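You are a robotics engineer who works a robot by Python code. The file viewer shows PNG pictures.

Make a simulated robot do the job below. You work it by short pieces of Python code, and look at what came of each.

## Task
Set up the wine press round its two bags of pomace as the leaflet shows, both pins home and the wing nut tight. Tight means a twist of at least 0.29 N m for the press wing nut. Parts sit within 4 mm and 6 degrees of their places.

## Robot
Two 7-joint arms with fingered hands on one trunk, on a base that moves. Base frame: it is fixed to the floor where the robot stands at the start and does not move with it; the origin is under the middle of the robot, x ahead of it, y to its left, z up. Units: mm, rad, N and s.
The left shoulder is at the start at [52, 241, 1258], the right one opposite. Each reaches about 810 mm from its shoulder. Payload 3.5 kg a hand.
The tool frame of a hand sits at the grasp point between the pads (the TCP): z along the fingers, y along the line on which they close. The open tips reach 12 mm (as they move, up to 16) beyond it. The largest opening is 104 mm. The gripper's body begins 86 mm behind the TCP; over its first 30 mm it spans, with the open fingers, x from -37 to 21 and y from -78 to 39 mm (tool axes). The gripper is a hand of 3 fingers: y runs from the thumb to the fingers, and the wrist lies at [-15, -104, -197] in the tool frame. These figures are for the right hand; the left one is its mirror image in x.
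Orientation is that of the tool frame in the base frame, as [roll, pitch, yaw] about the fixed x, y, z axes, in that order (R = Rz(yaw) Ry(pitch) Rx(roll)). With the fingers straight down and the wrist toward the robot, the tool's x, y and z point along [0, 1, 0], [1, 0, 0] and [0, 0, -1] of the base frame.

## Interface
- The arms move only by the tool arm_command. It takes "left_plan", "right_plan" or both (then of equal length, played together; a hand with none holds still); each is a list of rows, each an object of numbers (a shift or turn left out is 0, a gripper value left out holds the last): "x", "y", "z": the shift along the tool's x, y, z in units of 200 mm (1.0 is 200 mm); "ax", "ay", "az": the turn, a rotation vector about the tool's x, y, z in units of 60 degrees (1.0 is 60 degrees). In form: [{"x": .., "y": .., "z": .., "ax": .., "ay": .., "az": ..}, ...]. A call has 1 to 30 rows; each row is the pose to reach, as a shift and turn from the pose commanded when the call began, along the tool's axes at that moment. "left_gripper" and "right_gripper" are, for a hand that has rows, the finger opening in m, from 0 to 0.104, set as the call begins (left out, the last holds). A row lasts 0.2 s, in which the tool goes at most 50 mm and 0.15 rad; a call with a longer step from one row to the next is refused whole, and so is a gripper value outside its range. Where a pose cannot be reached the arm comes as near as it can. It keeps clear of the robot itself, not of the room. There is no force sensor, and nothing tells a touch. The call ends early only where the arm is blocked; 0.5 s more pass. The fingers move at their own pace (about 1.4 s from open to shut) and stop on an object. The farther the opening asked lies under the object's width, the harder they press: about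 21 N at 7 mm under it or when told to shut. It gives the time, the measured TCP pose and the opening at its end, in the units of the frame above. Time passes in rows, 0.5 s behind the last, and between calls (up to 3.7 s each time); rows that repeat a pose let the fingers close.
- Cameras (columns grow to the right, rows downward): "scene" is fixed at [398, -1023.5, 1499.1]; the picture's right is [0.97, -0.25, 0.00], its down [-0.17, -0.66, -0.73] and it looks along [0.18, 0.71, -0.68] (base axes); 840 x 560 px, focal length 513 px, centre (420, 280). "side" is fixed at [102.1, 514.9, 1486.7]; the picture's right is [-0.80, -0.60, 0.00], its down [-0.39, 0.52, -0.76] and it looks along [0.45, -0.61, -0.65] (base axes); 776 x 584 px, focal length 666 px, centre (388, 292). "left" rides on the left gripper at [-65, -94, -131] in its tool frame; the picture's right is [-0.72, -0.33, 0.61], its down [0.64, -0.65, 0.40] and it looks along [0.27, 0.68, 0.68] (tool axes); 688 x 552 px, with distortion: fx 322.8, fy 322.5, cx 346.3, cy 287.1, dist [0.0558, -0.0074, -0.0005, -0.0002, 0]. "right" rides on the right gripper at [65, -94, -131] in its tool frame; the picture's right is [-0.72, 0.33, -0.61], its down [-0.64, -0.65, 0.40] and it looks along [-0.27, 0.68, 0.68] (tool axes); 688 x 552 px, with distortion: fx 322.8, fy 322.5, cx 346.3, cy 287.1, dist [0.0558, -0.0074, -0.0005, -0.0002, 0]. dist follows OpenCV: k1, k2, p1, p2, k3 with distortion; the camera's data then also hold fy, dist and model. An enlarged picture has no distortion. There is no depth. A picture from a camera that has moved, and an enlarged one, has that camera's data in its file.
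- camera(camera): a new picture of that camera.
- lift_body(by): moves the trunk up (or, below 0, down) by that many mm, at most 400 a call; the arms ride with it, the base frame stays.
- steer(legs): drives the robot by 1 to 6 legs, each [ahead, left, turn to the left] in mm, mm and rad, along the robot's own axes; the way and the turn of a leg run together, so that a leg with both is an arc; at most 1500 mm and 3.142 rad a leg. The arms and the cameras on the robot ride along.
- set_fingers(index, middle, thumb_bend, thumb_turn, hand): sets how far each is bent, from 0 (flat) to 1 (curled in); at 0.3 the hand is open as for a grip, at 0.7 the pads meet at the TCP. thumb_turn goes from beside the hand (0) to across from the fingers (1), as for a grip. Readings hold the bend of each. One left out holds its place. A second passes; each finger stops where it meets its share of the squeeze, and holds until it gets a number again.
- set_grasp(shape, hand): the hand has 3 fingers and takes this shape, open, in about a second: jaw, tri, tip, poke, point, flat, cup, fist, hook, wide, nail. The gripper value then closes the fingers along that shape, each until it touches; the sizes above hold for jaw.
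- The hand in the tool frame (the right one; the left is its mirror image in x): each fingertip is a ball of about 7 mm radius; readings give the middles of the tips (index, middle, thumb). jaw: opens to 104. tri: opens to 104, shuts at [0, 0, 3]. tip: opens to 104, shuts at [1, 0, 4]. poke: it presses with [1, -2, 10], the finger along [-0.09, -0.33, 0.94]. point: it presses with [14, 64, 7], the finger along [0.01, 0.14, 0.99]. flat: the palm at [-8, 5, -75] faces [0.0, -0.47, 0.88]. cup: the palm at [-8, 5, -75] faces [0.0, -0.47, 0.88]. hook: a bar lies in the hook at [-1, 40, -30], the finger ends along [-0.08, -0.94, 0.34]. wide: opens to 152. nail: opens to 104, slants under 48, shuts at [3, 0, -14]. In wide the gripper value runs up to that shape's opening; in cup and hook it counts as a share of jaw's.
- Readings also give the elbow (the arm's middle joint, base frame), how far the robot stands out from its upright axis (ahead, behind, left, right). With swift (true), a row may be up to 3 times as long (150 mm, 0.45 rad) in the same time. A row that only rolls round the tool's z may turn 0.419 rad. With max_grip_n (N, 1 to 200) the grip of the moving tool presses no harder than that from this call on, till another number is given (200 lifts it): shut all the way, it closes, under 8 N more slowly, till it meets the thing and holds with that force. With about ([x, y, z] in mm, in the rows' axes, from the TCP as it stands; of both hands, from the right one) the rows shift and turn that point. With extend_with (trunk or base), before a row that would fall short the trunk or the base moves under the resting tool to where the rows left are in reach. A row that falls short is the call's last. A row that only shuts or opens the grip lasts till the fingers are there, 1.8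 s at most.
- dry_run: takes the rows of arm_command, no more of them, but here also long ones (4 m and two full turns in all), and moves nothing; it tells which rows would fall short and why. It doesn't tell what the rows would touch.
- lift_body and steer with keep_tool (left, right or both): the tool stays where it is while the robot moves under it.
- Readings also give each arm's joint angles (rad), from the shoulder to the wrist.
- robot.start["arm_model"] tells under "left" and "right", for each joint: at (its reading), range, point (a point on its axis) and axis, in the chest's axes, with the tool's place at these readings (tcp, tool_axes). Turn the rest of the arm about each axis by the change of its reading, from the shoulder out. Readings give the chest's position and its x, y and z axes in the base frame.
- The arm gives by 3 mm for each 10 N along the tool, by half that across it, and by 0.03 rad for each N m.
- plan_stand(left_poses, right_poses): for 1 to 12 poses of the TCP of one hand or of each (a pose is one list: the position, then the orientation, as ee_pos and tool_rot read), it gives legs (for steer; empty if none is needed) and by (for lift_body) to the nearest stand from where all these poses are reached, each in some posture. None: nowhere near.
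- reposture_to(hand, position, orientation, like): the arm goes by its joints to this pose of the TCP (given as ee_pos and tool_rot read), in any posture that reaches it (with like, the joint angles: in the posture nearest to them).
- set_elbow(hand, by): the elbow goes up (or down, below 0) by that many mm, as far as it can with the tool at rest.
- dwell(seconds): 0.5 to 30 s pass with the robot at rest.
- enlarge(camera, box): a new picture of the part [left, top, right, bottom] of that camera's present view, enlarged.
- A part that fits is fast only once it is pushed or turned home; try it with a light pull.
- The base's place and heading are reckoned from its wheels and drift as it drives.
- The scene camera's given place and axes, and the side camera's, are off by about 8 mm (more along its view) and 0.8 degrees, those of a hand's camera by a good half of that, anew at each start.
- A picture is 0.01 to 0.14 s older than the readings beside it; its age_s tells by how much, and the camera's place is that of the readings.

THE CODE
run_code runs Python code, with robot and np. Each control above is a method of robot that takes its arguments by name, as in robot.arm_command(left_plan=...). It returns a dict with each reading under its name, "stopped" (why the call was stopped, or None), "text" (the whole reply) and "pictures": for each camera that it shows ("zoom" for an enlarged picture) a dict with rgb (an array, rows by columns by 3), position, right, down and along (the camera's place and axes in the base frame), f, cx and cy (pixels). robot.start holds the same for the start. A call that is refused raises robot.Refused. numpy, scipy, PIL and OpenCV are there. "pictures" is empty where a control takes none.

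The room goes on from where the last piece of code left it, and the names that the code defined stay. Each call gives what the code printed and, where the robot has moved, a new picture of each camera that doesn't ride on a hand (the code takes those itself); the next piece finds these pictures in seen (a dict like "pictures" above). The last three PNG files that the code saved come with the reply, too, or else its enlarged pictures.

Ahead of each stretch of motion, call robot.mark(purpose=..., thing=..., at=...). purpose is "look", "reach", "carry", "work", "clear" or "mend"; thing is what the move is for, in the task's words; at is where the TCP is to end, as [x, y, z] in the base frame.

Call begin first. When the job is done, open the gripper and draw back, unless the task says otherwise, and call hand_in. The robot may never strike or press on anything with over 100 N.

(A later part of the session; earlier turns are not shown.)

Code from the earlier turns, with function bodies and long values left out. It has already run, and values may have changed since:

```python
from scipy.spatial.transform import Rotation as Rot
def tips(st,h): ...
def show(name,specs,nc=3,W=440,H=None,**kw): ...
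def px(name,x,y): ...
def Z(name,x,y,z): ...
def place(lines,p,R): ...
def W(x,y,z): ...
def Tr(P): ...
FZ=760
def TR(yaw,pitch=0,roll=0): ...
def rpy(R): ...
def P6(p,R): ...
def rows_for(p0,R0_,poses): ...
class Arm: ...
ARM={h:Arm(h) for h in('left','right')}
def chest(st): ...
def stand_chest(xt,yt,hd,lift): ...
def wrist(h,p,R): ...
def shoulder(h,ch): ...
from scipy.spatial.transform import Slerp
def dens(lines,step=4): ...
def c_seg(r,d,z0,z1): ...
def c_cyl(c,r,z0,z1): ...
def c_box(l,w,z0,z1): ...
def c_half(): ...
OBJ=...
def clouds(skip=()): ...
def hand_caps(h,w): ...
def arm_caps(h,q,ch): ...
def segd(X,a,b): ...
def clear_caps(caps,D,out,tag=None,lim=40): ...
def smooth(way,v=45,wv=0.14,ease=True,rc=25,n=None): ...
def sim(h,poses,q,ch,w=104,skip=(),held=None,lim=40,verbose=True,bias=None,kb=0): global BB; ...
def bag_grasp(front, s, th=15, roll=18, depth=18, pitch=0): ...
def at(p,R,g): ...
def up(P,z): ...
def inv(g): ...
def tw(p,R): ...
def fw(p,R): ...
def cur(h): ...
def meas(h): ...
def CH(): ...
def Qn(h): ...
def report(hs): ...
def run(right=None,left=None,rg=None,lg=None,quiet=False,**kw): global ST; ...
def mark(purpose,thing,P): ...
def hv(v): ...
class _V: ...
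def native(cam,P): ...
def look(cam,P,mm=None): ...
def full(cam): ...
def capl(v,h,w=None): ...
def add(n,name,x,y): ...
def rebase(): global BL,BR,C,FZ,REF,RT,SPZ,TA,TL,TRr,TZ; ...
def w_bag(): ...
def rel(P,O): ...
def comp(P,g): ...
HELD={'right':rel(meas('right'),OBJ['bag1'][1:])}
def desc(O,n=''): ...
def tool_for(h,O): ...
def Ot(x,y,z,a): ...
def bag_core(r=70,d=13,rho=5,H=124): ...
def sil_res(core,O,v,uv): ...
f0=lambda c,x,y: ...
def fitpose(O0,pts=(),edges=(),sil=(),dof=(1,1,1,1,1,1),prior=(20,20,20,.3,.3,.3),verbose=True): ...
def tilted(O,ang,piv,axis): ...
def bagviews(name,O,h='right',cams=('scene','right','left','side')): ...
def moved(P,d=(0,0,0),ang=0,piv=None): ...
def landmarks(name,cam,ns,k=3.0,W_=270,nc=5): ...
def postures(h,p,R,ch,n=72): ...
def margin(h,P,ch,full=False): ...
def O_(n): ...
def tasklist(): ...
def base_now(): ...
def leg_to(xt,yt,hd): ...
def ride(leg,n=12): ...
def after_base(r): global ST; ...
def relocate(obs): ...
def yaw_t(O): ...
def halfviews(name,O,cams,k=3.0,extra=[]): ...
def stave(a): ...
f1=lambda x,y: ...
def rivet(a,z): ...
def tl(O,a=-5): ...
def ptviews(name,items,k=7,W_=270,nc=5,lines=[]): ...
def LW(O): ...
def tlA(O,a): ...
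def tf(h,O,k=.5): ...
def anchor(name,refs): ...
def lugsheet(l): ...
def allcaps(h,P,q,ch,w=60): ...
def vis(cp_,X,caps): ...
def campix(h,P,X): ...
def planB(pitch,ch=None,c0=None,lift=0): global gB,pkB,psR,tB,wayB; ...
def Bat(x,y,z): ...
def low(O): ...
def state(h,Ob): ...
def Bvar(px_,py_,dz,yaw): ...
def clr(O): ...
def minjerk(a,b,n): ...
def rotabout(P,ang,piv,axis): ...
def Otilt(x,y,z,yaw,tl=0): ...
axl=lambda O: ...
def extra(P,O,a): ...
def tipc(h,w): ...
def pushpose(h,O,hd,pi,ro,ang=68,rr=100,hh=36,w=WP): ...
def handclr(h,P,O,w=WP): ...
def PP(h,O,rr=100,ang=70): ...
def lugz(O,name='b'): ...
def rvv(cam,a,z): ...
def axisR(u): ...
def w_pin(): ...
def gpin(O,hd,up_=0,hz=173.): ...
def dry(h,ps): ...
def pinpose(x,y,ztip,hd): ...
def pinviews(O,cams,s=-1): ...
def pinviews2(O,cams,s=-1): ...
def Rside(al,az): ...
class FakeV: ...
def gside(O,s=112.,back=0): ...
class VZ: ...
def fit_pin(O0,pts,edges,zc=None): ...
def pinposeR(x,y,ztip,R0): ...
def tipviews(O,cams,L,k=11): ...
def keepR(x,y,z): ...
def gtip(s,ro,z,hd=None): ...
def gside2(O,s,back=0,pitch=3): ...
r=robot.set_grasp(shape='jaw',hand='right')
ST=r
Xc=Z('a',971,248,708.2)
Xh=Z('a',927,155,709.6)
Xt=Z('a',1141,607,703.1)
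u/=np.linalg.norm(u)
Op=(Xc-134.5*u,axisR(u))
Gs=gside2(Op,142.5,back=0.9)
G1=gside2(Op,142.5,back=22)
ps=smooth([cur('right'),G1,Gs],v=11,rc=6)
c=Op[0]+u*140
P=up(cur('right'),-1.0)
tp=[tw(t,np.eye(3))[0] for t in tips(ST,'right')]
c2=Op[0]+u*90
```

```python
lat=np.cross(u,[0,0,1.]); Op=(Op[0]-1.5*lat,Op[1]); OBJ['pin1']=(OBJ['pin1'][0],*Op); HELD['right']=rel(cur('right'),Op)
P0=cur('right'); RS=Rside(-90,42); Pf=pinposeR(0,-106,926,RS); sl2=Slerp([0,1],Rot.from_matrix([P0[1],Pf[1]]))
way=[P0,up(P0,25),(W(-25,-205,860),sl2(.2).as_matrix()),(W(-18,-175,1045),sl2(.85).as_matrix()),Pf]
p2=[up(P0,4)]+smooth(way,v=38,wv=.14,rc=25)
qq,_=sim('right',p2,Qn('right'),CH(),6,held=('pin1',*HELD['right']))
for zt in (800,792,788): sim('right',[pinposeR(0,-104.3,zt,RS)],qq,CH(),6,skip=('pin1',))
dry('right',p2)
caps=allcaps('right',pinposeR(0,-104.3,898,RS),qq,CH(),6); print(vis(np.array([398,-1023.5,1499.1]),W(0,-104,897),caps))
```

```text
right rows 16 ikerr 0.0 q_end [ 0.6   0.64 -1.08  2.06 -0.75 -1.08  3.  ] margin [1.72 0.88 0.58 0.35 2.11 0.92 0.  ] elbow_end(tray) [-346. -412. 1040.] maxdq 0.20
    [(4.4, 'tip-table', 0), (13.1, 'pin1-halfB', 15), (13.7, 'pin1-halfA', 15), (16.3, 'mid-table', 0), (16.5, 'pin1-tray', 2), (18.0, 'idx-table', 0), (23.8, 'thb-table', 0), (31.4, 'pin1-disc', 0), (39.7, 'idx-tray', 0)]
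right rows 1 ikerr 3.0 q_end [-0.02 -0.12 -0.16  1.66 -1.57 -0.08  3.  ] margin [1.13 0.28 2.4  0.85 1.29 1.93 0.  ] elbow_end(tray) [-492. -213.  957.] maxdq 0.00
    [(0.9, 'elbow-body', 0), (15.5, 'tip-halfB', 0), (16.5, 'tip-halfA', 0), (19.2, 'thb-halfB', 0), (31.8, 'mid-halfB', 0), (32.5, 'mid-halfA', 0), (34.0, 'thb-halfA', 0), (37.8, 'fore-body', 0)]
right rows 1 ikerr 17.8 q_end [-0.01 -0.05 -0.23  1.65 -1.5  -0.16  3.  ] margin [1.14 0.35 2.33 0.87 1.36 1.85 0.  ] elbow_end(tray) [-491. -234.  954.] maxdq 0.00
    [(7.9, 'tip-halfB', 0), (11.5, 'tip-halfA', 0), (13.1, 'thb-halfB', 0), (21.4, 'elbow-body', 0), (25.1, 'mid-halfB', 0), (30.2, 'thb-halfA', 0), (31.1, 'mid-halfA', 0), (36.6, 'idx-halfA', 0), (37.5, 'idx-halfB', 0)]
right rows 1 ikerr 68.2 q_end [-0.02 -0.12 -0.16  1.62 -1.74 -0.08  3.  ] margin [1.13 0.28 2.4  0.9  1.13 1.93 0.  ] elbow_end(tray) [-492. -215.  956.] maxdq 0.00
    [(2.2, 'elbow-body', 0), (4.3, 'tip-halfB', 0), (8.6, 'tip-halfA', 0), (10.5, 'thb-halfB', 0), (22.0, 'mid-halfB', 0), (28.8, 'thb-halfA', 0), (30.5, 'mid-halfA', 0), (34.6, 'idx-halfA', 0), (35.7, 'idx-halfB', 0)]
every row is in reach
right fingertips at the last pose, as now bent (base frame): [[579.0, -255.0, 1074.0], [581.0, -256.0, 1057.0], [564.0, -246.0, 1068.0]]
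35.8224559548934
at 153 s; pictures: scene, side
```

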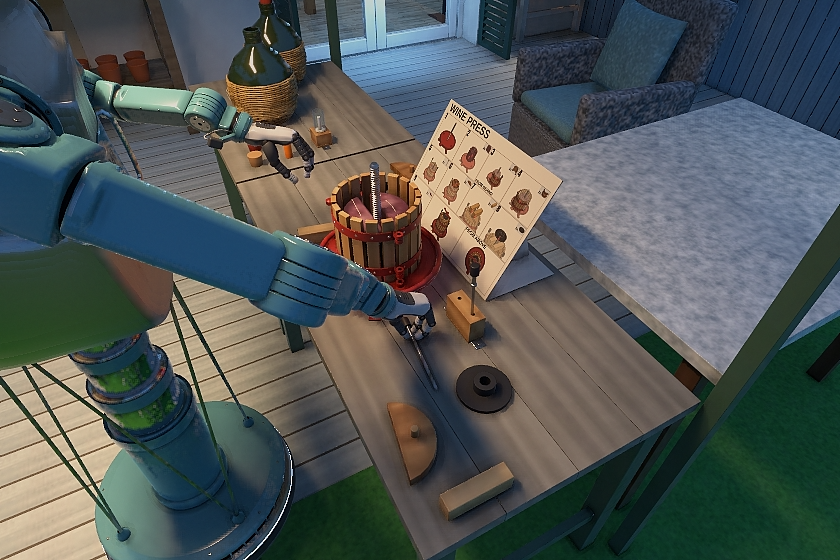

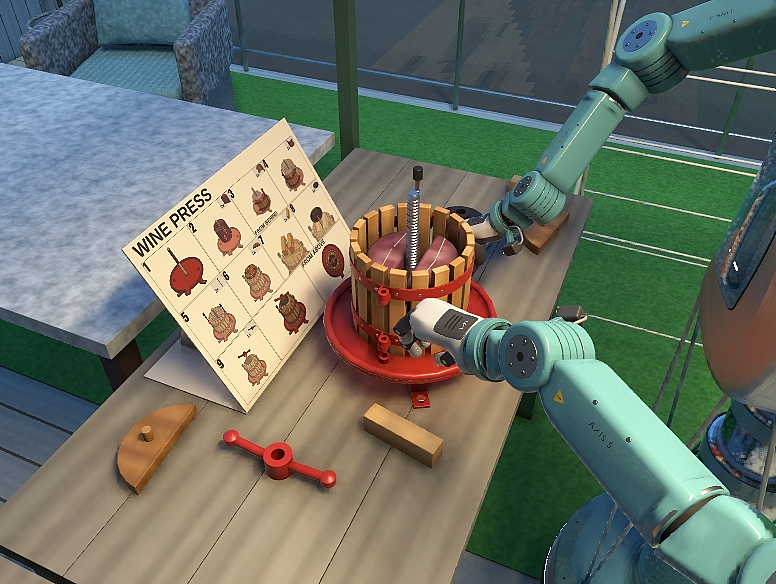

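```python
ch=CH(); sc=np.array([398,-1023.5,1499.1])
for az in (30,45,60,75,90,100):
    print('az',az)
    for zt in (900,792):
        P=pinposeR(0,-104.3,zt,Rside(-90,az)); q,E=postures('right',P[0],P[1],ch,n=36); lim=ARM['right'].lim
        for qi,Ei in zip(q,E):
            m=np.minimum(qi-lim[:,0],lim[:,1]-qi).min(); Ec=(Ei-ch[0])@ch[1]
            if m>0.05 and Ec[2]<-100 and Ec[1]<-215:
                caps=allcaps('right',P,qi,ch,6)
                print('   ',zt,qi.round(2),'m %.2f'%m,'elbow',Tr(Ei).round(),'vis %.0f'%vis(sc,W(0,-104,897 if zt>850 else 807),caps))
```

```text
[ 1.    0.86 -1.57  1.93 -0.88 -0.83 -2.74] m 0.26 elbow [-310. -461. 1123.] vis 30
    900 [ 0.79  0.84 -1.3   1.93 -0.87 -0.71 -2.88] m 0.12 elbow [-334. -458. 1092.] vis 30
    900 [ 0.33  0.61 -0.67  1.93 -0.6  -0.4   2.78] m 0.22 elbow [-400. -410. 1012.] vis 30
    900 [ 0.24  0.49 -0.52  1.93 -0.35 -0.33  2.41] m 0.58 elbow [-419. -383.  991.] vis 30
    900 [ 0.17  0.37 -0.38  1.93  0.01 -0.31  1.93] m 0.58 elbow [-434. -352.  975.] vis 30
    900 [ 0.13  0.23 -0.26  1.93  0.36 -0.33  1.47] m 0.58 elbow [-447. -317.  963.] vis 30
    900 [ 0.1   0.1  -0.15  1.93  0.61 -0.4   1.1 ] m 0.50 elbow [-455. -280.  957.] vis 30
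    900 [ 0.09 -0.04 -0.05  1.93  0.76 -0.5   0.84] m 0.36 elbow [-460. -242.  955.] vis 30
    792 [ 1.23  0.59 -2.21  1.57 -1.   -1.17 -2.23] m 0.35 elbow [-251. -398. 1132.] vis 7
    792 [ 1.11  0.65 -2.01  1.57 -1.09 -1.06 -2.3 ] m 0.55 elbow [-272. -412. 1112.] vis 7
    792 [ 0.96  0.69 -1.79  1.57 -1.17 -0.94 -2.37] m 0.64 elbow [-295. -421. 1091.] vis 7
    792 [ 0.81  0.7  -1.57  1.57 -1.25 -0.82 -2.42] m 0.58 elbow [-319. -424. 1070.] vis 7
    792 [ 0.66  0.69 -1.34  1.57 -1.33 -0.7  -2.48] m 0.53 elbow [-343. -422. 1049.] vis 7
    792 [ 0.51  0.65 -1.13  1.57 -1.42 -0.57 -2.52] m 0.49 elbow [-367. -414. 1028.] vis 7
    792 [ 0.39  0.59 -0.93  1.57 -1.51 -0.45 -2.54] m 0.46 elbow [-389. -401. 1010.] vis 7
    792 [ 0.29  0.51 -0.74  1.57 -1.63 -0.32 -2.54] m 0.46 elbow [-410. -382.  993.] vis 7
    792 [ 0.21  0.41 -0.58  1.57 -1.83 -0.19 -2.46] m 0.54 elbow [-428. -360.  979.] vis 7
    792 [ 0.14  0.31 -0.43  1.57 -2.46 -0.08 -1.95] m 0.40 elbow [-444. -334.  968.] vis 7
    792 [ 0.1   0.2  -0.29  1.57  2.2  -0.1  -0.44] m 0.60 elbow [-455. -305.  960.] vis 7
    792 [ 0.07  0.08 -0.16  1.57  1.77 -0.22 -0.12] m 0.48 elbow [-463. -274.  955.] vis 7
    792 [ 0.06 -0.04 -0.03  1.57  1.6  -0.35 -0.07] m 0.36 elbow [-467. -242.  955.] vis 7
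az 75
    900 [ 1.07  0.91 -1.58  1.79 -1.29 -0.49 -2.27] m 0.72 elbow [-311. -472. 1140.] vis 1
    900 [ 0.86  0.89 -1.3   1.79 -1.31 -0.36 -2.37] m 0.64 elbow [-331. -469. 1111.] vis 1
    900 [ 0.67  0.84 -1.04  1.79 -1.28 -0.22 -2.5 ] m 0.50 elbow [-351. -461. 1081.] vis 1
    900 [ 0.52  0.76 -0.82  1.79 -1.01 -0.09 -2.88] m 0.13 elbow [-369. -446. 1053.] vis 1
    900 [ 0.4   0.66 -0.63  1.79  0.89 -0.08  1.4 ] m 0.72 elbow [-385. -426. 1028.] vis 1
    900 [ 0.32  0.55 -0.47  1.79  1.27 -0.2   0.92] m 0.72 elbow [-399. -400. 1006.] vis 1
    900 [ 0.26  0.43 -0.32  1.79  1.31 -0.34  0.77] m 0.72 elbow [-410. -371.  988.] vis 1
    900 [ 0.23  0.3  -0.2   1.79  1.29 -0.48  0.67] m 0.70 elbow [-418. -338.  974.] vis 1
    900 [ 0.21  0.17 -0.08  1.79  1.26 -0.61  0.59] m 0.57 elbow [-422. -304.  965.] vis 1
    900 [ 0.21  0.04  0.04  1.79  1.21 -0.74  0.52] m 0.44 elbow [-423. -268.  961.] vis 1
    900 [ 0.22 -0.09  0.15  1.79  1.16 -0.87  0.45] m 0.31 elbow [-421. -231.  962.] vis 1
    792 [ 1.16  0.68 -2.03  1.43 -1.47 -0.85 -1.92] m 0.53 elbow [-270. -420. 1124.] vis -4
    792 [ 1.02  0.72 -1.81  1.43 -1.6  -0.73 -1.92] m 0.76 elbow [-291. -428. 1105.] vis -4
    792 [ 0.88  0.73 -1.58  1.43 -1.74 -0.62 -1.91] m 0.99 elbow [-311. -431. 1084.] vis -4
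    792 [ 0.73  0.72 -1.34  1.43 -1.91 -0.5  -1.85] m 0.95 elbow [-332. -429. 1064.] vis -4
    792 [ 0.59  0.68 -1.12  1.43 -2.15 -0.4  -1.73] m 0.71 elbow [-352. -422. 1044.] vis -4
    792 [ 0.48  0.62 -0.91  1.43 -2.5  -0.31 -1.49] m 0.36 elbow [-371. -411. 1024.] vis -4
    792 [ 0.3   0.46 -0.55  1.43  2.73 -0.28 -0.67] m 0.13 elbow [-402. -374.  992.] vis -4
    792 [ 0.25  0.36 -0.4   1.43  2.3  -0.35 -0.36] m 0.56 elbow [-413. -350.  979.] vis -4
    792 [ 0.21  0.26 -0.25  1.43  2.02 -0.45 -0.19] m 0.66 elbow [-422. -324.  969.] vis -4
    792 [ 0.19  0.15 -0.11  1.43  1.82 -0.56 -0.1 ] m 0.55 elbow [-427. -296.  963.] vis -4
    792 [ 0.19  0.04  0.03  1.43  1.66 -0.68 -0.07] m 0.44 elbow [-428. -267.  960.] vis -4
    792 [ 0.2  -0.07  0.16  1.43  1.53 -0.8  -0.06] m 0.33 elbow [-426. -238.  960.] vis -4
az 90
    900 [ 0.96  0.87 -1.34  1.57 -2.57 -0.35 -1.05] m 0.29 elbow [-313. -464. 1123.] vis -29
    900 [ 0.65  0.76 -0.86  1.57  2.74 -0.33 -0.27] m 0.13 elbow [-342. -444. 1069.] vis -29
    900 [ 0.54  0.67 -0.66  1.57  2.34 -0.4   0.02] m 0.52 elbow [-355. -426. 1045.] vis -29
    900 [ 0.47  0.57 -0.48  1.57  2.07 -0.51  0.2 ] m 0.79 elbow [-365. -404. 1024.] vis -29
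    900 [ 0.41  0.46 -0.33  1.57  1.87 -0.62  0.29] m 0.86 elbow [-372. -379. 1005.] vis -29
    900 [ 0.38  0.35 -0.19  1.57  1.72 -0.75  0.33] m 0.75 elbow [-377. -350.  991.] vis -29
    900 [ 0.36  0.23 -0.06  1.57  1.59 -0.88  0.35] m 0.63 elbow [-379. -320.  981.] vis -29
    900 [ 0.36  0.11  0.07  1.57  1.47 -1.    0.34] m 0.51 elbow [-378. -288.  976.] vis -29
    900 [ 0.38 -0.01  0.2   1.57  1.37 -1.13  0.32] m 0.39 elbow [-374. -256.  976.] vis -29
    792 [ 1.18  0.63 -2.03  1.18 -1.98 -0.84 -1.39] m 0.53 elbow [-261. -408. 1126.] vis -10
    792 [ 1.07  0.67 -1.82  1.18 -2.17 -0.75 -1.32] m 0.69 elbow [-276. -415. 1110.] vis -10
    792 [ 0.95  0.68 -1.6   1.18 -2.39 -0.68 -1.22] m 0.47 elbow [-292. -418. 1092.] vis -10
    792 [ 0.83  0.67 -1.38  1.18 -2.64 -0.62 -1.09] m 0.22 elbow [-308. -417. 1074.] vis -10
    792 [ 0.54  0.54 -0.76  1.18  2.77 -0.6  -0.56] m 0.09 elbow [-349. -389. 1023.] vis -10
    792 [ 0.47  0.46 -0.58  1.18  2.5  -0.65 -0.41] m 0.36 elbow [-359. -373. 1009.] vis -10
    792 [ 0.42  0.38 -0.42  1.18  2.27 -0.71 -0.29] m 0.59 elbow [-368. -354.  996.] vis -10
    792 [ 0.39  0.29 -0.26  1.18  2.07 -0.8  -0.21] m 0.69 elbow [-373. -332.  987.] vis -10
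    792 [ 0.37  0.2  -0.11  1.18  1.89 -0.89 -0.15] m 0.60 elbow [-376. -310.  980.] vis -10
    792 [ 0.37  0.11  0.04  1.18  1.73 -0.99 -0.12] m 0.51 elbow [-376. -286.  977.] vis -10
    792 [ 0.38  0.01  0.19  1.18  1.58 -1.09 -0.11] m 0.41 elbow [-374. -262.  976.] vis -10
    792 [ 0.4  -0.08  0.34  1.18  1.44 -1.19 -0.12] m 0.32 elbow [-368. -239.  978.] vis -10
az 100
    900 [ 0.77  0.72 -0.91  1.38  2.72 -0.6  -0.23] m 0.15 elbow [-317. -433. 1079.] vis -1
    900 [ 0.67  0.64 -0.71  1.38  2.45 -0.67 -0.06] m 0.41 elbow [-327. -418. 1057.] vis -4
    900 [ 0.59  0.56 -0.53  1.38  2.23 -0.75  0.06] m 0.64 elbow [-335. -399. 1038.] vis -6
    900 [ 0.54  0.46 -0.37  1.38  2.04 -0.85  0.15] m 0.83 elbow [-341. -376. 1021.] vis -7
    900 [ 0.51  0.36 -0.22  1.38  1.87 -0.95  0.2 ] m 0.76 elbow [-344. -352. 1008.] vis -8
    900 [ 0.49  0.25 -0.07  1.38  1.72 -1.07  0.23] m 0.65 elbow [-345. -325.  999.] vis -8
    900 [ 0.49  0.14  0.06  1.38  1.59 -1.18  0.24] m 0.54 elbow [-343. -297.  993.] vis -8
    900 [ 0.5   0.04  0.2   1.38  1.46 -1.3   0.24] m 0.44 elbow [-340. -269.  993.] vis -8
    900 [ 0.53 -0.07  0.34  1.38  1.33 -1.41  0.22] m 0.34 elbow [-333. -242.  996.] vis -8
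    792 [ 1.25  0.51 -2.22  0.94 -2.1  -1.04 -1.13] m 0.35 elbow [-240. -377. 1132.] vis -5
    792 [ 1.18  0.55 -2.02  0.94 -2.29 -0.97 -1.07] m 0.54 elbow [-251. -386. 1120.] vis 2
    792 [ 1.09  0.57 -1.82  0.94 -2.48 -0.91 -1.  ] m 0.38 elbow [-262. -391. 1106.] vis 7
    792 [ 1.    0.59 -1.61  0.94 -2.7  -0.87 -0.91] m 0.17 elbow [-274. -394. 1092.] vis 7
    792 [ 0.68  0.48 -0.81  0.94  2.69 -0.87 -0.48] m 0.17 elbow [-315. -372. 1037.] vis 7
    792 [ 0.62  0.42 -0.63  0.94  2.48 -0.91 -0.39] m 0.38 elbow [-322. -360. 1025.] vis 7
    792 [ 0.58  0.36 -0.46  0.94  2.28 -0.97 -0.32] m 0.58 elbow [-328. -346. 1015.] vis 7
    792 [ 0.55  0.29 -0.29  0.94  2.1  -1.04 -0.26] m 0.69 elbow [-332. -330. 1007.] vis 7
    792 [ 0.53  0.21 -0.13  0.94  1.93 -1.11 -0.22] m 0.61 elbow [-334. -312. 1002.] vis 7
    792 [ 0.53  0.14  0.03  0.94  1.76 -1.19 -0.2 ] m 0.54 elbow [-334. -294.  998.] vis 7
    792 [ 0.53  0.06  0.18  0.94  1.6  -1.27 -0.19] m 0.46 elbow [-332. -276.  998.] vis 7
    792 [ 0.55 -0.01  0.34  0.94  1.45 -1.35 -0.19] m 0.39 elbow [-328. -258.  999.] vis 7
    792 [ 0.59 -0.08  0.5   0.94  1.3  -1.43 -0.21] m 0.32 elbow [-322. -241. 1003.] vis 7
at 153 s; pictures: none, as the robot has not moved
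```

```python
print(ARM['right'].lim.T)
def mkpath(az):
    RS=Rside(-90,az); Pf=pinposeR(0,-106,926,RS); sl2=Slerp([0,1],Rot.from_matrix([P0[1],Pf[1]]))
    way=[P0,up(P0,25),(W(-20,-205,860),sl2(.2).as_matrix()),(W(-8,-170,1045),sl2(.85).as_matrix()),Pf]
    return RS,[up(P0,4)]+smooth(way,v=38,wv=.14,rc=25)
qs,Es=postures('right',P0[0],P0[1],ch,n=36)
for qi,Ei in zip(qs,Es):
    if np.minimum(qi-lim[:,0],lim[:,1]-qi).min()>0.1 and Ei[2]<1110: print(qi.round(2),Tr(Ei).round())
for az in (100,108):
    RS,p2=mkpath(az); dn=[pinposeR(0,-104.3,z,RS) for z in (900,870,840,810,780)]
    dry('right',p2+dn)
    for ez in (1101,1030,990):
        ok=[i for i in range(len(qs)) if np.minimum(qs[i]-lim[:,0],lim[:,1]-qs[i]).min()>0.1 and Tr(Es[i])[1]<-250]
        i=min(ok,key=lambda i:abs(Es[i][2]-ez)); print('start',qs[i].round(2))
        qq,_=sim('right',p2,qs[i],ch,6,held=('pin1',*HELD['right']))
        q3,_=sim('right',dn,qq,ch,6,skip=('pin1',))
        print('     vis',[round(vis(sc,W(0,-104,897),allcaps('right',dn[0],qq,ch,6))),round(vis(sc,W(0,-104,807),allcaps('right',dn[3],q3,ch,6)))])
```

```text
[[-1.15 -0.4  -2.57  0.03 -2.86 -2.01 -3.  ]
 [ 2.97  2.57  2.57  2.51  2.86  2.01  3.  ]]
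[ 1.09  0.48 -1.95  1.27  0.18 -0.79  1.9 ] [-256. -367. 1096.]
[ 0.98  0.51 -1.76  1.27  0.15 -0.81  1.76] [-273. -373. 1078.]
[ 0.86  0.52 -1.56  1.27  0.11 -0.82  1.61] [-291. -376. 1060.]
[ 0.75  0.51 -1.36  1.27  0.07 -0.83  1.46] [-310. -373. 1041.]
[ 0.64  0.48 -1.16  1.27  0.03 -0.84  1.32] [-328. -367. 1024.]
[ 0.54  0.43 -0.98  1.27 -0.01 -0.84  1.18] [-346. -356. 1009.]
[ 0.46  0.37 -0.8   1.27 -0.05 -0.84  1.03] [-362. -341.  995.]
[ 0.39  0.29 -0.64  1.27 -0.09 -0.83  0.89] [-377. -323.  983.]
[ 0.34  0.21 -0.48  1.27 -0.13 -0.82  0.74] [-389. -302.  974.]
[ 0.3   0.11 -0.33  1.27 -0.16 -0.8   0.59] [-398. -278.  968.]
[ 0.27  0.02 -0.19  1.27 -0.19 -0.78  0.44] [-405. -254.  965.]
[ 0.26 -0.08 -0.04  1.27 -0.22 -0.76  0.29] [-408. -228.  965.]
[ 0.26 -0.18  0.1   1.27 -0.25 -0.74  0.14] [-409. -202.  969.]
[ 0.28 -0.28  0.25  1.27 -0.27 -0.71 -0.02] [-406. -177.  975.]
every row is in reach
right fingertips at the last pose, as now bent (base frame): [[580.0, -244.0, 928.0], [582.0, -244.0, 911.0], [564.0, -252.0, 922.0]]
start [ 1.09  0.48 -1.95  1.27  0.18 -0.79  1.9 ]
right rows 16 ikerr 0.1 q_end [ 1.64  0.74 -2.27  1.45  1.09  0.8   1.99] margin [1.16 0.89 0.13 0.76 1.78 1.19 1.01] elbow_end(tray) [-247. -438. 1233.] maxdq 0.21
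    [(4.4, 'tip-table', 0), (13.1, 'pin1-halfB', 15), (13.4, 'pin1-halfA', 15), (16.3, 'mid-table', 0), (16.6, 'pin1-tray', 2), (18.0, 'idx-table', 0), (23.8, 'thb-table', 0), (31.4, 'pin1-disc', 0), (39.7, 'idx-tray', 0)]
right rows 5 ikerr 0.0 q_end [ 1.23  0.47 -2.26  0.87  1.08  1.08  2.02] margin [1.4  0.87 0.3  0.83 1.77 0.93 0.98] elbow_end(tray) [-239. -366. 1123.] maxdq 0.17
    [(3.4, 'tip-halfA', 4), (7.3, 'tip-halfB', 4), (14.4, 'mid-halfA', 4), (16.5, 'mid-halfB', 4), (18.1, 'idx-halfA', 4), (26.1, 'thb-halfB', 4), (29.3, 'idx-halfB', 4), (33.6, 'thb-halfA', 4), (35.0, 'tip-bag2', 4)]
     vis [-41, 0]
start [ 0.64  0.48 -1.16  1.27  0.03 -0.84  1.32]
right rows 16 ikerr 0.1 q_end [ 0.67  0.66 -0.67  1.45  2.36 -0.65  0.07] margin [1.8  0.89 1.4  0.76 0.51 1.1  1.69] elbow_end(tray) [-327. -423. 1061.] maxdq 0.32
    [(4.4, 'tip-table', 0), (13.1, 'pin1-halfB', 15), (13.4, 'pin1-halfA', 15), (16.3, 'mid-table', 0), (16.6, 'pin1-tray', 2), (18.0, 'idx-table', 0), (23.8, 'thb-table', 0), (31.4, 'pin1-disc', 0), (39.7, 'idx-tray', 0)]
right rows 5 ikerr 0.0 q_end [ 0.62  0.38 -0.57  0.87  2.42 -0.97 -0.41] margin [1.75 0.78 1.92 0.83 0.44 1.04 2.59] elbow_end(tray) [-321. -348. 1021.] maxdq 0.17
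    [(3.4, 'tip-halfA', 4), (7.3, 'tip-halfB', 4), (14.4, 'mid-halfA', 4), (16.5, 'mid-halfB', 4), (18.1, 'idx-halfA', 4), (26.1, 'thb-halfB', 4), (29.3, 'idx-halfB', 4), (33.6, 'thb-halfA', 4), (35.0, 'tip-bag2', 4)]
     vis [-15, 2]
start [ 0.46  0.37 -0.8   1.27 -0.05 -0.84  1.03]
right rows 16 ikerr 0.1 q_end [ 0.55  0.47 -0.34  1.45  1.98 -0.85  0.25] margin [1.61 0.77 1.76 0.76 0.89 1.04 1.98] elbow_end(tray) [-339. -381. 1025.] maxdq 0.21
    [(4.4, 'tip-table', 0), (13.1, 'pin1-halfB', 15), (13.4, 'pin1-halfA', 15), (16.3, 'mid-table', 0), (16.6, 'pin1-tray', 2), (18.0, 'idx-table', 0), (23.8, 'thb-table', 0), (31.4, 'pin1-disc', 0), (39.7, 'idx-tray', 0)]
right rows 5 ikerr 0.0 q_end [ 0.56  0.26 -0.27  0.87  2.09 -1.07 -0.31] margin [1.67 0.66 2.23 0.83 0.77 0.94 2.69] elbow_end(tray) [-328. -323. 1008.] maxdq 0.17
    [(3.4, 'tip-halfA', 4), (7.3, 'tip-halfB', 4), (14.4, 'mid-halfA', 4), (16.5, 'mid-halfB', 4), (18.1, 'idx-halfA', 4), (26.1, 'thb-halfB', 4), (29.3, 'idx-halfB', 4), (33.6, 'thb-halfA', 4), (35.0, 'tip-bag2', 4)]
     vis [-16, 2]
every row is in reach
right fingertips at the last pose, as now bent (base frame): [[579.0, -243.0, 928.0], [581.0, -242.0, 911.0], [564.0, -253.0, 922.0]]
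start [ 1.09  0.48 -1.95  1.27  0.18 -0.79  1.9 ]
right rows 16 ikerr 0.1 q_end [ 1.66  0.64 -2.36  1.27  0.97  0.97  2.18] margin [1.09 0.89 0.   0.79 1.71 1.03 0.83] elbow_end(tray) [-230. -413. 1237.] maxdq 0.34
    [(4.4, 'tip-table', 0), (13.0, 'pin1-halfB', 15), (13.3, 'pin1-halfA', 15), (16.3, 'mid-table', 0), (16.5, 'pin1-tray', 2), (18.0, 'idx-table', 0), (23.8, 'thb-table', 0), (31.4, 'pin1-disc', 0), (39.7, 'idx-tray', 0)]
right rows 5 ikerr 0.1 q_end [ 1.17  0.33 -2.33  0.52  0.99  1.28  2.26] margin [1.38 0.73 0.21 0.48 1.88 0.73 0.75] elbow_end(tray) [-237. -327. 1102.] maxdq 0.27
    [(1.9, 'tip-halfA', 4), (8.6, 'tip-halfB', 4), (10.7, 'mid-halfA', 4), (15.1, 'idx-halfA', 4), (16.3, 'mid-halfB', 4), (26.1, 'thb-halfB', 4), (28.2, 'idx-halfB', 4), (33.8, 'thb-halfA', 4), (33.9, 'tip-bag2', 4)]
     vis [-29, -11]
start [ 0.64  0.48 -1.16  1.27  0.03 -0.84  1.32]
right rows 16 ikerr 0.1 q_end [ 0.77  0.6  -0.69  1.27  2.4  -0.88  0.01] margin [1.8  0.89 1.4  0.79 0.46 1.1  1.69] elbow_end(tray) [-304. -408. 1070.] maxdq 0.31
    [(4.4, 'tip-table', 0), (13.0, 'pin1-halfB', 15), (13.3, 'pin1-halfA', 15), (16.3, 'mid-table', 0), (16.5, 'pin1-tray', 2), (18.0, 'idx-table', 0), (23.8, 'thb-table', 0), (31.4, 'pin1-disc', 0), (39.7, 'idx-tray', 0)]
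right rows 5 ikerr 0.1 q_end [ 0.8   0.3  -0.65  0.52  2.44 -1.22 -0.48] margin [1.88 0.7  1.88 0.49 0.43 0.78 2.52] elbow_end(tray) [-277. -323. 1049.] maxdq 0.27
    [(1.9, 'tip-halfA', 4), (8.6, 'tip-halfB', 4), (10.7, 'mid-halfA', 4), (15.1, 'idx-halfA', 4), (16.3, 'mid-halfB', 4), (26.1, 'thb-halfB', 4), (28.2, 'idx-halfB', 4), (33.8, 'thb-halfA', 4), (33.9, 'tip-bag2', 4)]
     vis [-8, 11]
start [ 0.46  0.37 -0.8   1.27 -0.05 -0.84  1.03]
right rows 16 ikerr 0.1 q_end [ 0.66  0.44 -0.36  1.27  2.04 -1.04  0.17] margin [1.61 0.77 1.76 0.79 0.82 0.96 1.98] elbow_end(tray) [-312. -370. 1038.] maxdq 0.22
    [(4.4, 'tip-table', 0), (13.0, 'pin1-halfB', 15), (13.3, 'pin1-halfA', 15), (16.3, 'mid-table', 0), (16.5, 'pin1-tray', 2), (18.0, 'idx-table', 0), (23.8, 'thb-table', 0), (31.4, 'pin1-disc', 0), (39.7, 'idx-tray', 0)]
right rows 5 ikerr 0.1 q_end [ 0.76  0.23 -0.32  0.52  2.1  -1.29 -0.42] margin [1.79 0.63 2.21 0.49 0.76 0.72 2.58] elbow_end(tray) [-281. -310. 1042.] maxdq 0.27
    [(1.9, 'tip-halfA', 4), (8.6, 'tip-halfB', 4), (10.7, 'mid-halfA', 4), (15.1, 'idx-halfA', 4), (16.3, 'mid-halfB', 4), (26.1, 'thb-halfB', 4), (28.2, 'idx-halfB', 4), (33.8, 'thb-halfA', 4), (33.9, 'tip-bag2', 4)]
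     vis [-9, 12]
at 153 s; pictures: scene, side
```

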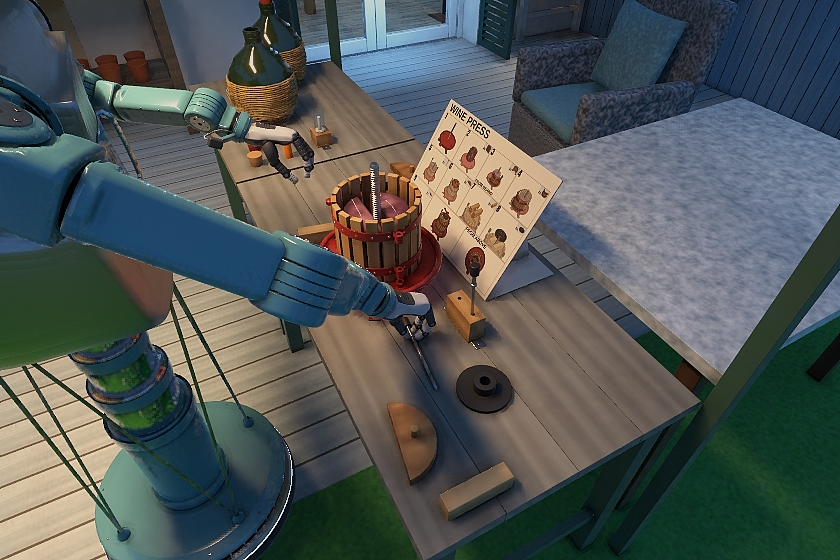

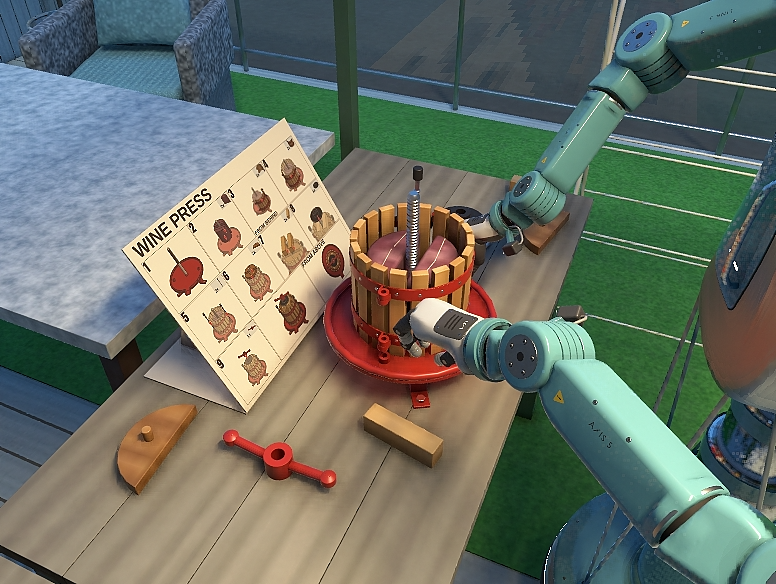

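```python
def mkpath2(via,az):
    RS=Rside(-90,az); Pf=pinposeR(0,-106,926,RS); sl2=Slerp([0,1],Rot.from_matrix([P0[1],Rside(-90,via)]))
    way=[P0,up(P0,25),(W(-20,-205,850),sl2(.3).as_matrix()),(W(-12,-180,1000),sl2(.9).as_matrix()),(W(-5,-135,1066),Rside(-90,(via+az)/2)),Pf]
    return RS,[up(P0,4)]+smooth(way,v=38,wv=.14,rc=25)
for via,az in ((75,62),(85,62),(95,62),(105,62)):
    RS,p2=mkpath2(via,az); dn=[pinposeR(0,-104.3,z,RS) for z in (900,870,840,810,788)]
    print('via',via); q=Qn('right'); tr=[]
    for P in p2+dn:
        q,e=ARM['right'].ik(ch[1].T@(P[0]-ch[0]),ch[1].T@P[1],q,it=25); tr.append(q[4:].round(2))
    print(np.array(tr)[5:].T); dry('right',p2+dn)
```

```text
via 75
[[ 0.08 -0.   -0.1  -0.21 -0.29 -0.33 -0.32 -0.31 -0.32 -0.36 -0.39 -0.47 -0.56 -0.64 -0.71 -0.75]
 [-0.48 -0.37 -0.27 -0.18 -0.09 -0.    0.05 -0.05 -0.19 -0.33 -0.4  -0.33 -0.22 -0.1   0.03  0.13]
 [ 2.17  2.27  2.4   2.52  2.61  2.65  2.66  2.67  2.66  2.63  2.61  2.62  2.63  2.63  2.6   2.55]]
every row is in reach
right fingertips at the last pose, as now bent (base frame): [[580.0, -251.0, 936.0], [582.0, -251.0, 919.0], [563.0, -247.0, 930.0]]
via 85
[[ 0.2   0.17  0.14  0.12  0.13  0.17  0.22  0.3   0.34  0.26  0.14  0.08  0.06  0.03  0.01 -0.01 -0.02]
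 [-0.41 -0.28 -0.15 -0.04  0.07  0.17  0.26  0.18  0.   -0.19 -0.32 -0.36 -0.28 -0.18 -0.08  0.02  0.1 ]
 [ 2.06  2.12  2.18  2.24  2.26  2.27  2.26  2.2   2.09  2.01  1.97  1.95  1.94  1.93  1.92  1.9   1.89]]
every row is in reach
right fingertips at the last pose, as now bent (base frame): [[580.0, -251.0, 936.0], [582.0, -251.0, 919.0], [563.0, -247.0, 930.0]]
via 95
[[ 0.33  0.37  0.4   0.44  0.47  0.51  0.55  0.66  0.92  1.3   1.02  0.8   0.72  0.79  0.9   1.04  1.21  1.23]
 [-0.33 -0.18 -0.03  0.12  0.26  0.39  0.51  0.49  0.32  0.   -0.58 -0.57 -0.57 -0.47 -0.34 -0.18  0.05  0.23]
 [ 1.94  1.96  1.99  2.02  2.05  2.08  2.11  2.04  1.75  1.16  0.85  0.93  0.95  0.89  0.82  0.75  0.73  0.83]]
every row is in reach
right fingertips at the last pose, as now bent (base frame): [[580.0, -251.0, 936.0], [582.0, -251.0, 919.0], [563.0, -247.0, 930.0]]
via 105
[[ 0.49  0.59  0.66  0.68  0.69  0.7   0.72  0.8   0.98  1.28  1.74  2.13  2.28  2.33  2.24  2.13  2.02  1.93  1.86]
 [-0.25 -0.06  0.14  0.33  0.5   0.66  0.81  0.79  0.63  0.49  0.44  0.57  0.72  0.79  0.79  0.79  0.8   0.81  0.82]
 [ 1.83  1.82  1.86  1.93  2.    2.06  2.12  2.08  1.89  1.56  1.04  0.61  0.45  0.39  0.46  0.54  0.63  0.72  0.8 ]]
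every row is in reach
right fingertips at the last pose, as now bent (base frame): [[580.0, -251.0, 936.0], [582.0, -251.0, 919.0], [563.0, -247.0, 930.0]]
at 153 s; pictures: scene, side
```

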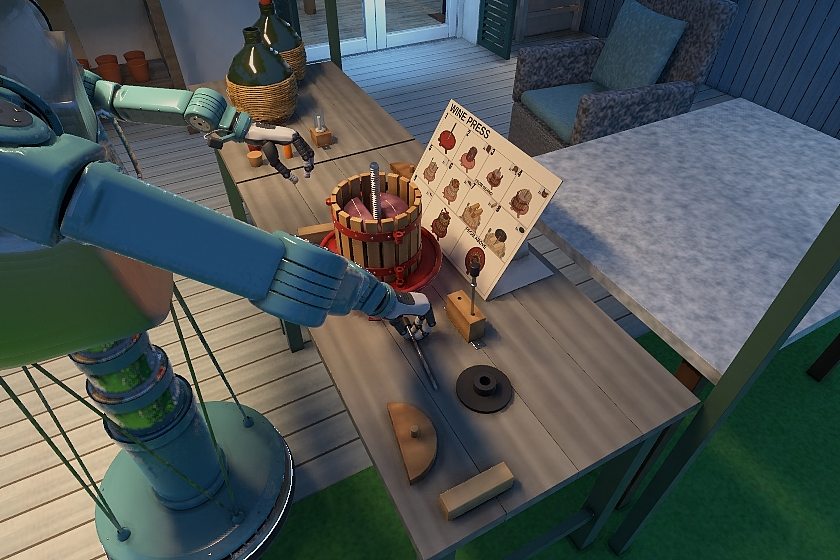

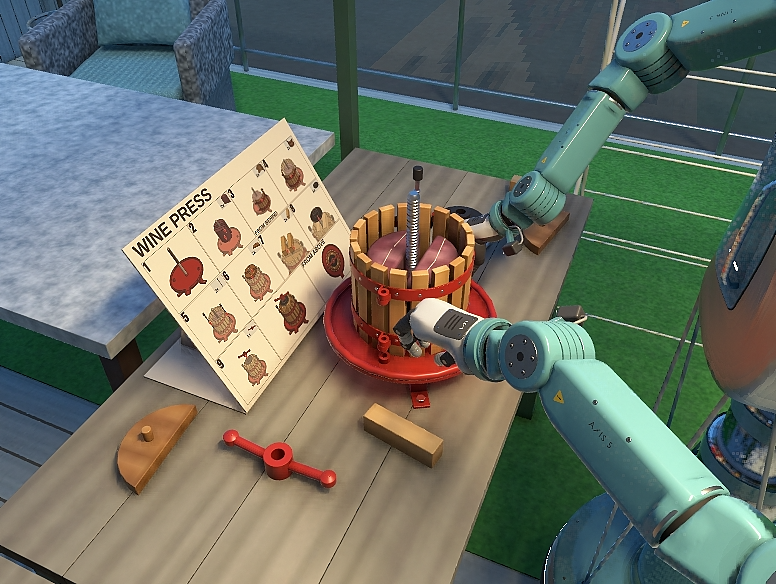

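```python
RS,p2=mkpath2(74,64); dn=[pinposeR(0,-104.3,z,RS) for z in (900,870,840,810,788)]
qq,_=sim('right',p2,Qn('right'),ch,6,held=('pin1',*HELD['right'])); sim('right',dn,qq,ch,6,skip=('pin1',)); print(vis(sc,W(0,-104,897),allcaps('right',dn[0],qq,ch,6)))
mark('mend','first pin',p2[-1])
run(right=p2)
O=comp(cur('right'),HELD['right'])
pinviews(O,['scene','side','right'])
```

```text
right rows 16 ikerr 0.1 q_end [ 0.4   0.68 -0.68  1.97 -0.41 -0.37  2.68] margin [1.53 0.88 0.58 0.54 2.45 1.19 0.28] elbow_end(tray) [-387. -429. 1030.] maxdq 0.23
    [(4.4, 'tip-table', 0), (13.1, 'pin1-halfB', 15), (13.4, 'pin1-halfA', 15), (16.2, 'pin1-tray', 2), (16.3, 'mid-table', 0), (18.0, 'idx-table', 0), (23.8, 'thb-table', 0), (31.4, 'pin1-disc', 0), (39.7, 'idx-tray', 0)]
right rows 5 ikerr 0.1 q_end [ 0.14  0.27 -0.34  1.53 -0.76  0.15  2.6 ] margin [1.3  0.67 1.92 0.61 2.1  1.71 0.31] elbow_end(tray) [-443. -324.  965.] maxdq 0.13
    [(6.1, 'tip-halfB', 4), (10.1, 'tip-halfA', 4), (19.8, 'thb-halfB', 4), (21.9, 'mid-halfB', 4), (27.4, 'mid-halfA', 4), (32.0, 'idx-halfA', 4), (32.1, 'thb-halfA', 4), (35.3, 'idx-halfB', 4)]
27.79693506175675
t=157.0 right at [ 572.09 -259.   1068.4 ] tray [  -0.6  -111.27 1068.4 ] err [-0.04 -1.41 -0.1 ] rot [ 0.07 -0.14 -0.23] w 6.1 bend [0.7, 0.69, 0.67, 1.0]
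   tips [[6.3, 7.0, 3.6], [-10.6, 9.4, 3.4], [0.4, -10.4, 2.6]] q [ 0.35  0.64 -0.61  1.98 -0.31 -0.35  2.53] elbow(tray) [-396. -417. 1021.]
at 157 s; pictures: scene, side, a.png
```

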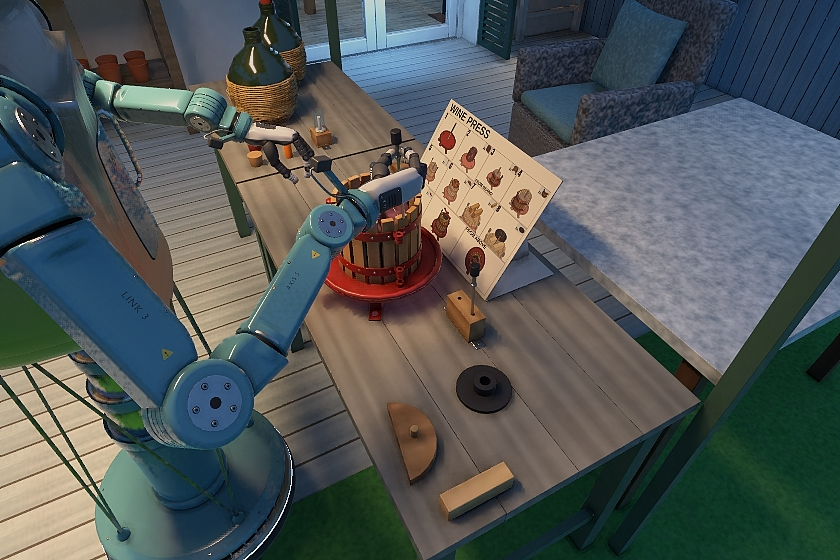

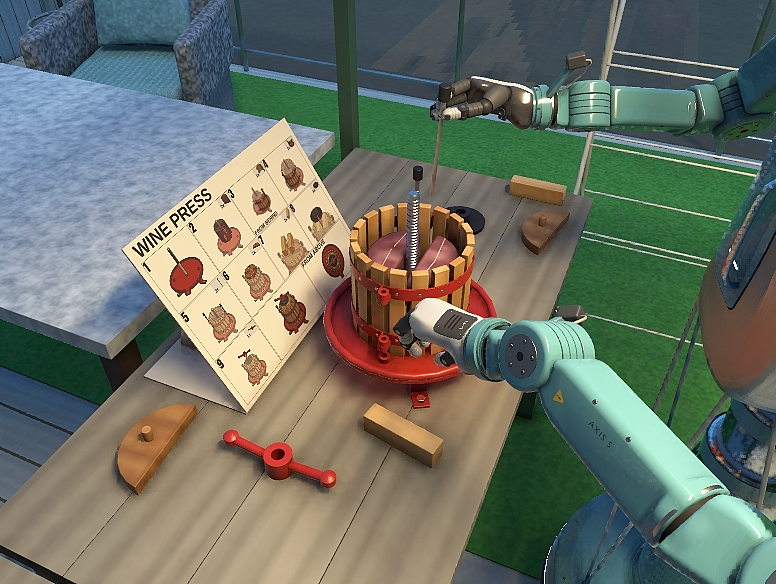

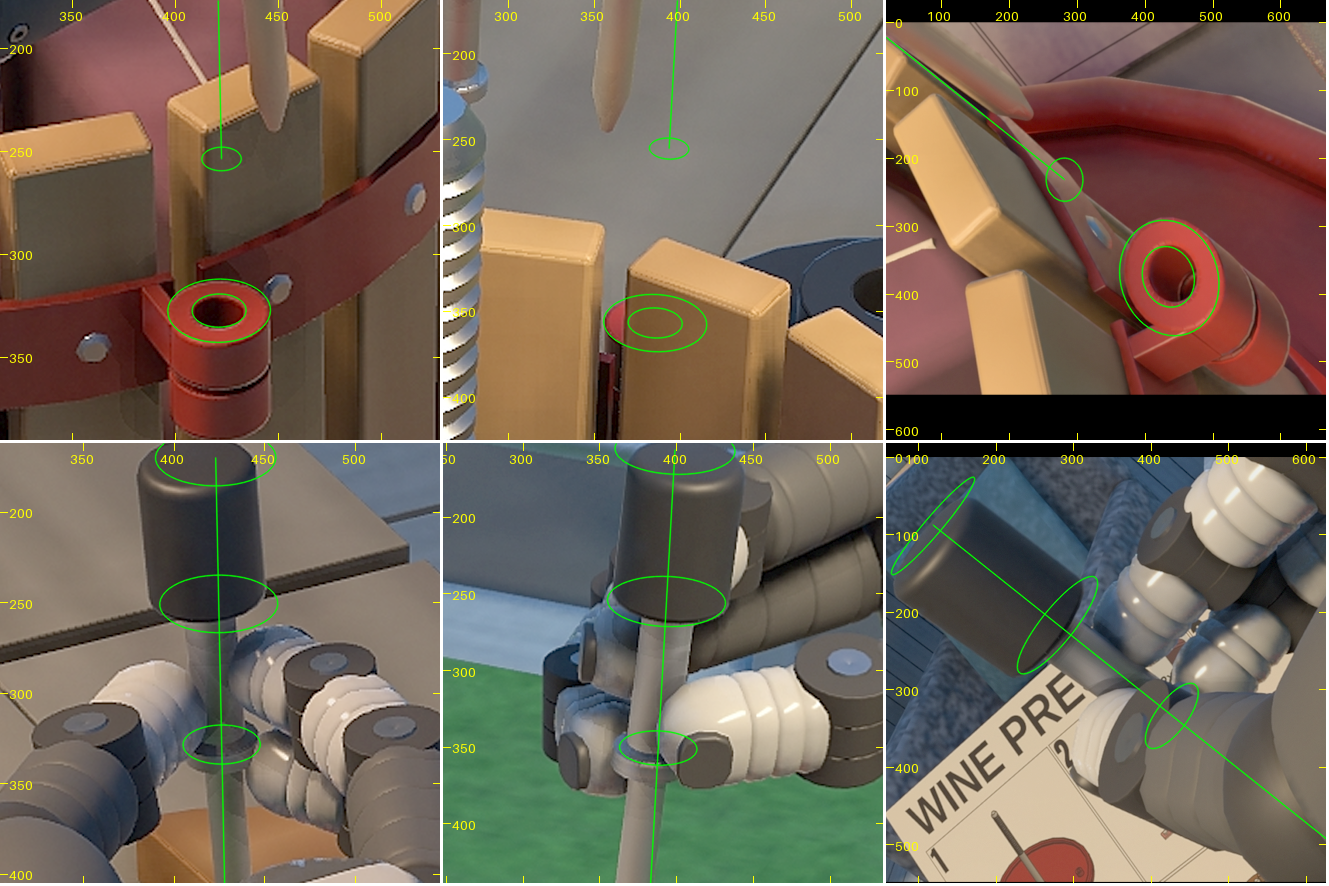

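```python
anchor('a',[(W(0,-104.3,FZ+135),1172,274)])
Op=fit_pin(O,[(0.0,*px('a',274,129)),(0.0,*px('a',608,129)),(0.0,*px('a',1029,115)),(133,*px('a',219,755)),(133,*px('a',649,762))],[px('a',265,20),px('a',617,20),px('a',940,46),px('a',202,540),px('a',676,540),px('a',227,860),px('a',638,860),px('a',1100,651)])
g=rel(cur('right'),Op); print('axis in tool',[ (g[0]+g[1]@[0,0,s]).round(1) for s in (0,129,141,147,171)], ST['right_fingertips'])
```

```text
anchor right [-0.07  0.23  0.07] [0.04 0.01 0.02] [-0.  0.]
res [ 0.3  0.1 -0.4  0.2  0.3  0.1  0.6 -0.5  0.3 -0.2 -0.1 -0.4  0.4 -0.2 -0.5 -0.9 -0.   1.7] sd [0.16 0.21 0.18]
tip [   9.92 -104.85  927.33] head [  -2.02 -105.18 1098.91] tilt [-3.98 -0.11]
axis in tool [array([-141.2,    6.9,    9. ]), array([-12.5,  -1. ,   4.9]), array([-0.5, -1.8,  4.5]), array([ 5.5, -2.1,  4.3]), array([29.4, -3.6,  3.5])] [[6.3, 7.0, 3.6], [-10.6, 9.4, 3.4], [0.4, -10.4, 2.6]]
at 157 s; pictures: none, as the robot has not moved
```

```python
HELD['right']=rel(cur('right'),Op); RS=cur('right')[1]
Pa=pinposeR(0,-104.3,922,RS); Pb=pinposeR(0,-104.3,897.5,RS)
ps=smooth([cur('right'),Pa,Pb],v=10,wv=.035,rc=5); print(len(ps))
mark('mend','first pin',Pb)
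run(right=ps)
O=comp(cur('right'),HELD['right'])
tipviews(O,['scene','right'],W(0,-104.3,FZ+135),k=14)
```

```text
6
t=158.5 right at [ 571.5 -258.  1039. ] tray [  -0.96 -110.17 1039.  ] err [-0.37 -1.19 -0.04] rot [-0.08 -0.24 -0.05] w 6.1 bend [0.7, 0.69, 0.67, 1.0]
   tips [[6.3, 7.0, 3.6], [-10.6, 9.4, 3.4], [0.4, -10.4, 2.6]] q [ 0.34  0.63 -0.63  1.93 -0.28 -0.34  2.52] elbow(tray) [-396. -414. 1015.]
at 159 s; pictures: scene, side, a.png
```

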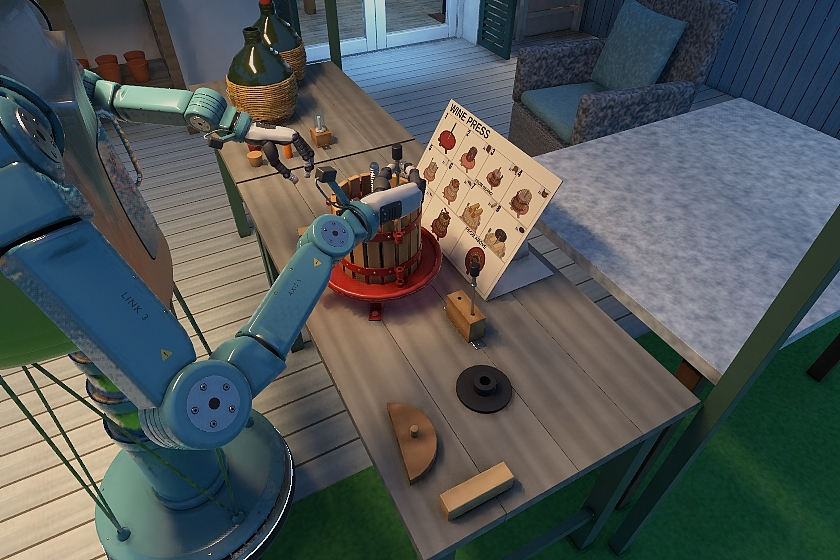

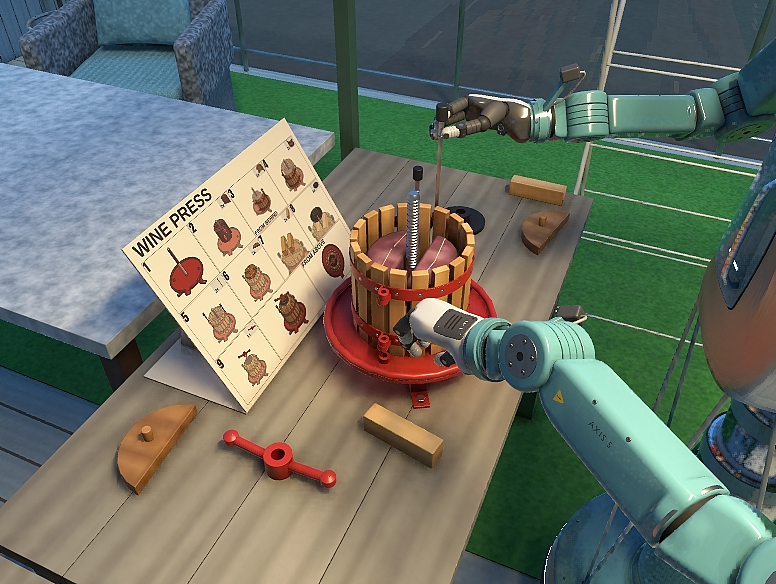

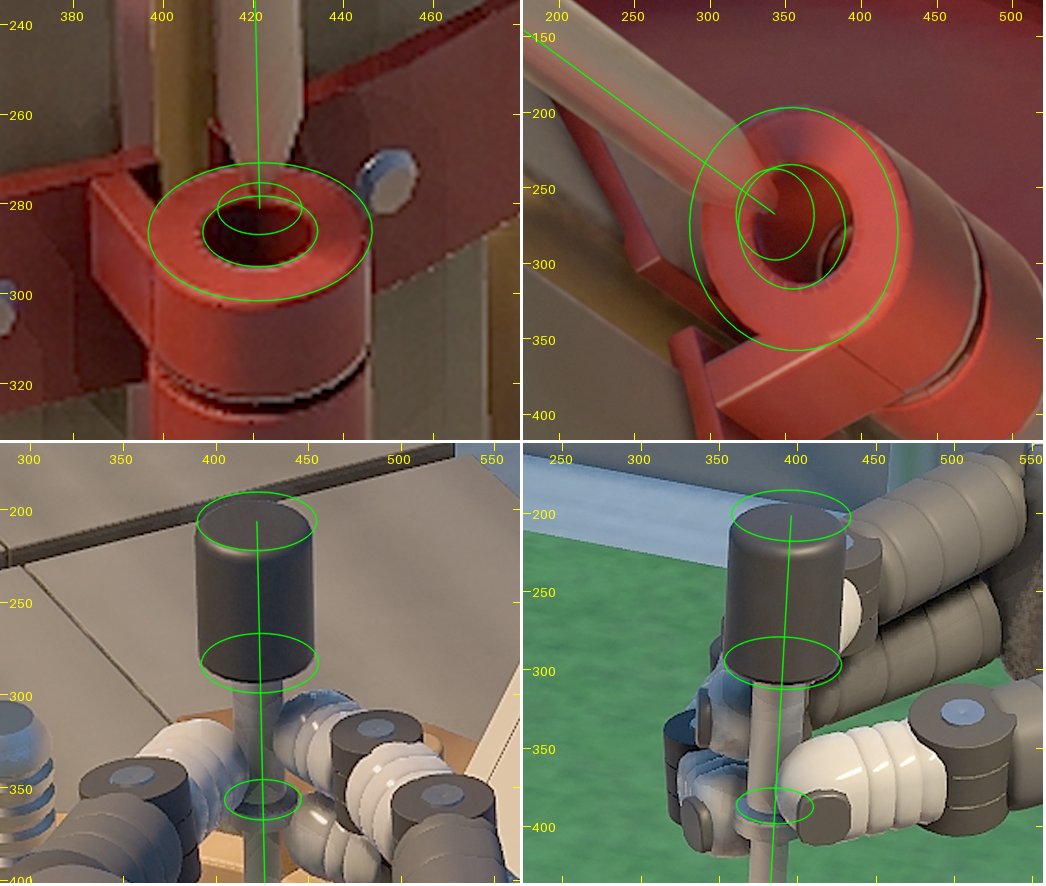

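```python
P1=moved(cur('right'),(0.1,-0.8,-5))
mark('work','first pin',P1)
run(right=minjerk(cur('right'),P1,3))
O=comp(moved(cur('right'),(0,0.8,0)),HELD['right'])
tipviews(O,['scene','right'],W(0,-104.3,FZ+135),k=14)
```

```text
t=159.4 right at [ 571.79 -258.7  1033.9 ] tray [  -0.83 -110.92 1033.9 ] err [-0.34 -1.13 -0.14] rot [-0.04 -0.17 -0.05] w 6.1 bend [0.7, 0.69, 0.67, 1.0]
   tips [[6.3, 7.0, 3.6], [-10.6, 9.4, 3.4], [0.4, -10.4, 2.6]] q [ 0.33  0.62 -0.62  1.92 -0.29 -0.33  2.52] elbow(tray) [-399. -411. 1018.]
at 159 s; pictures: scene, side, a.png
```

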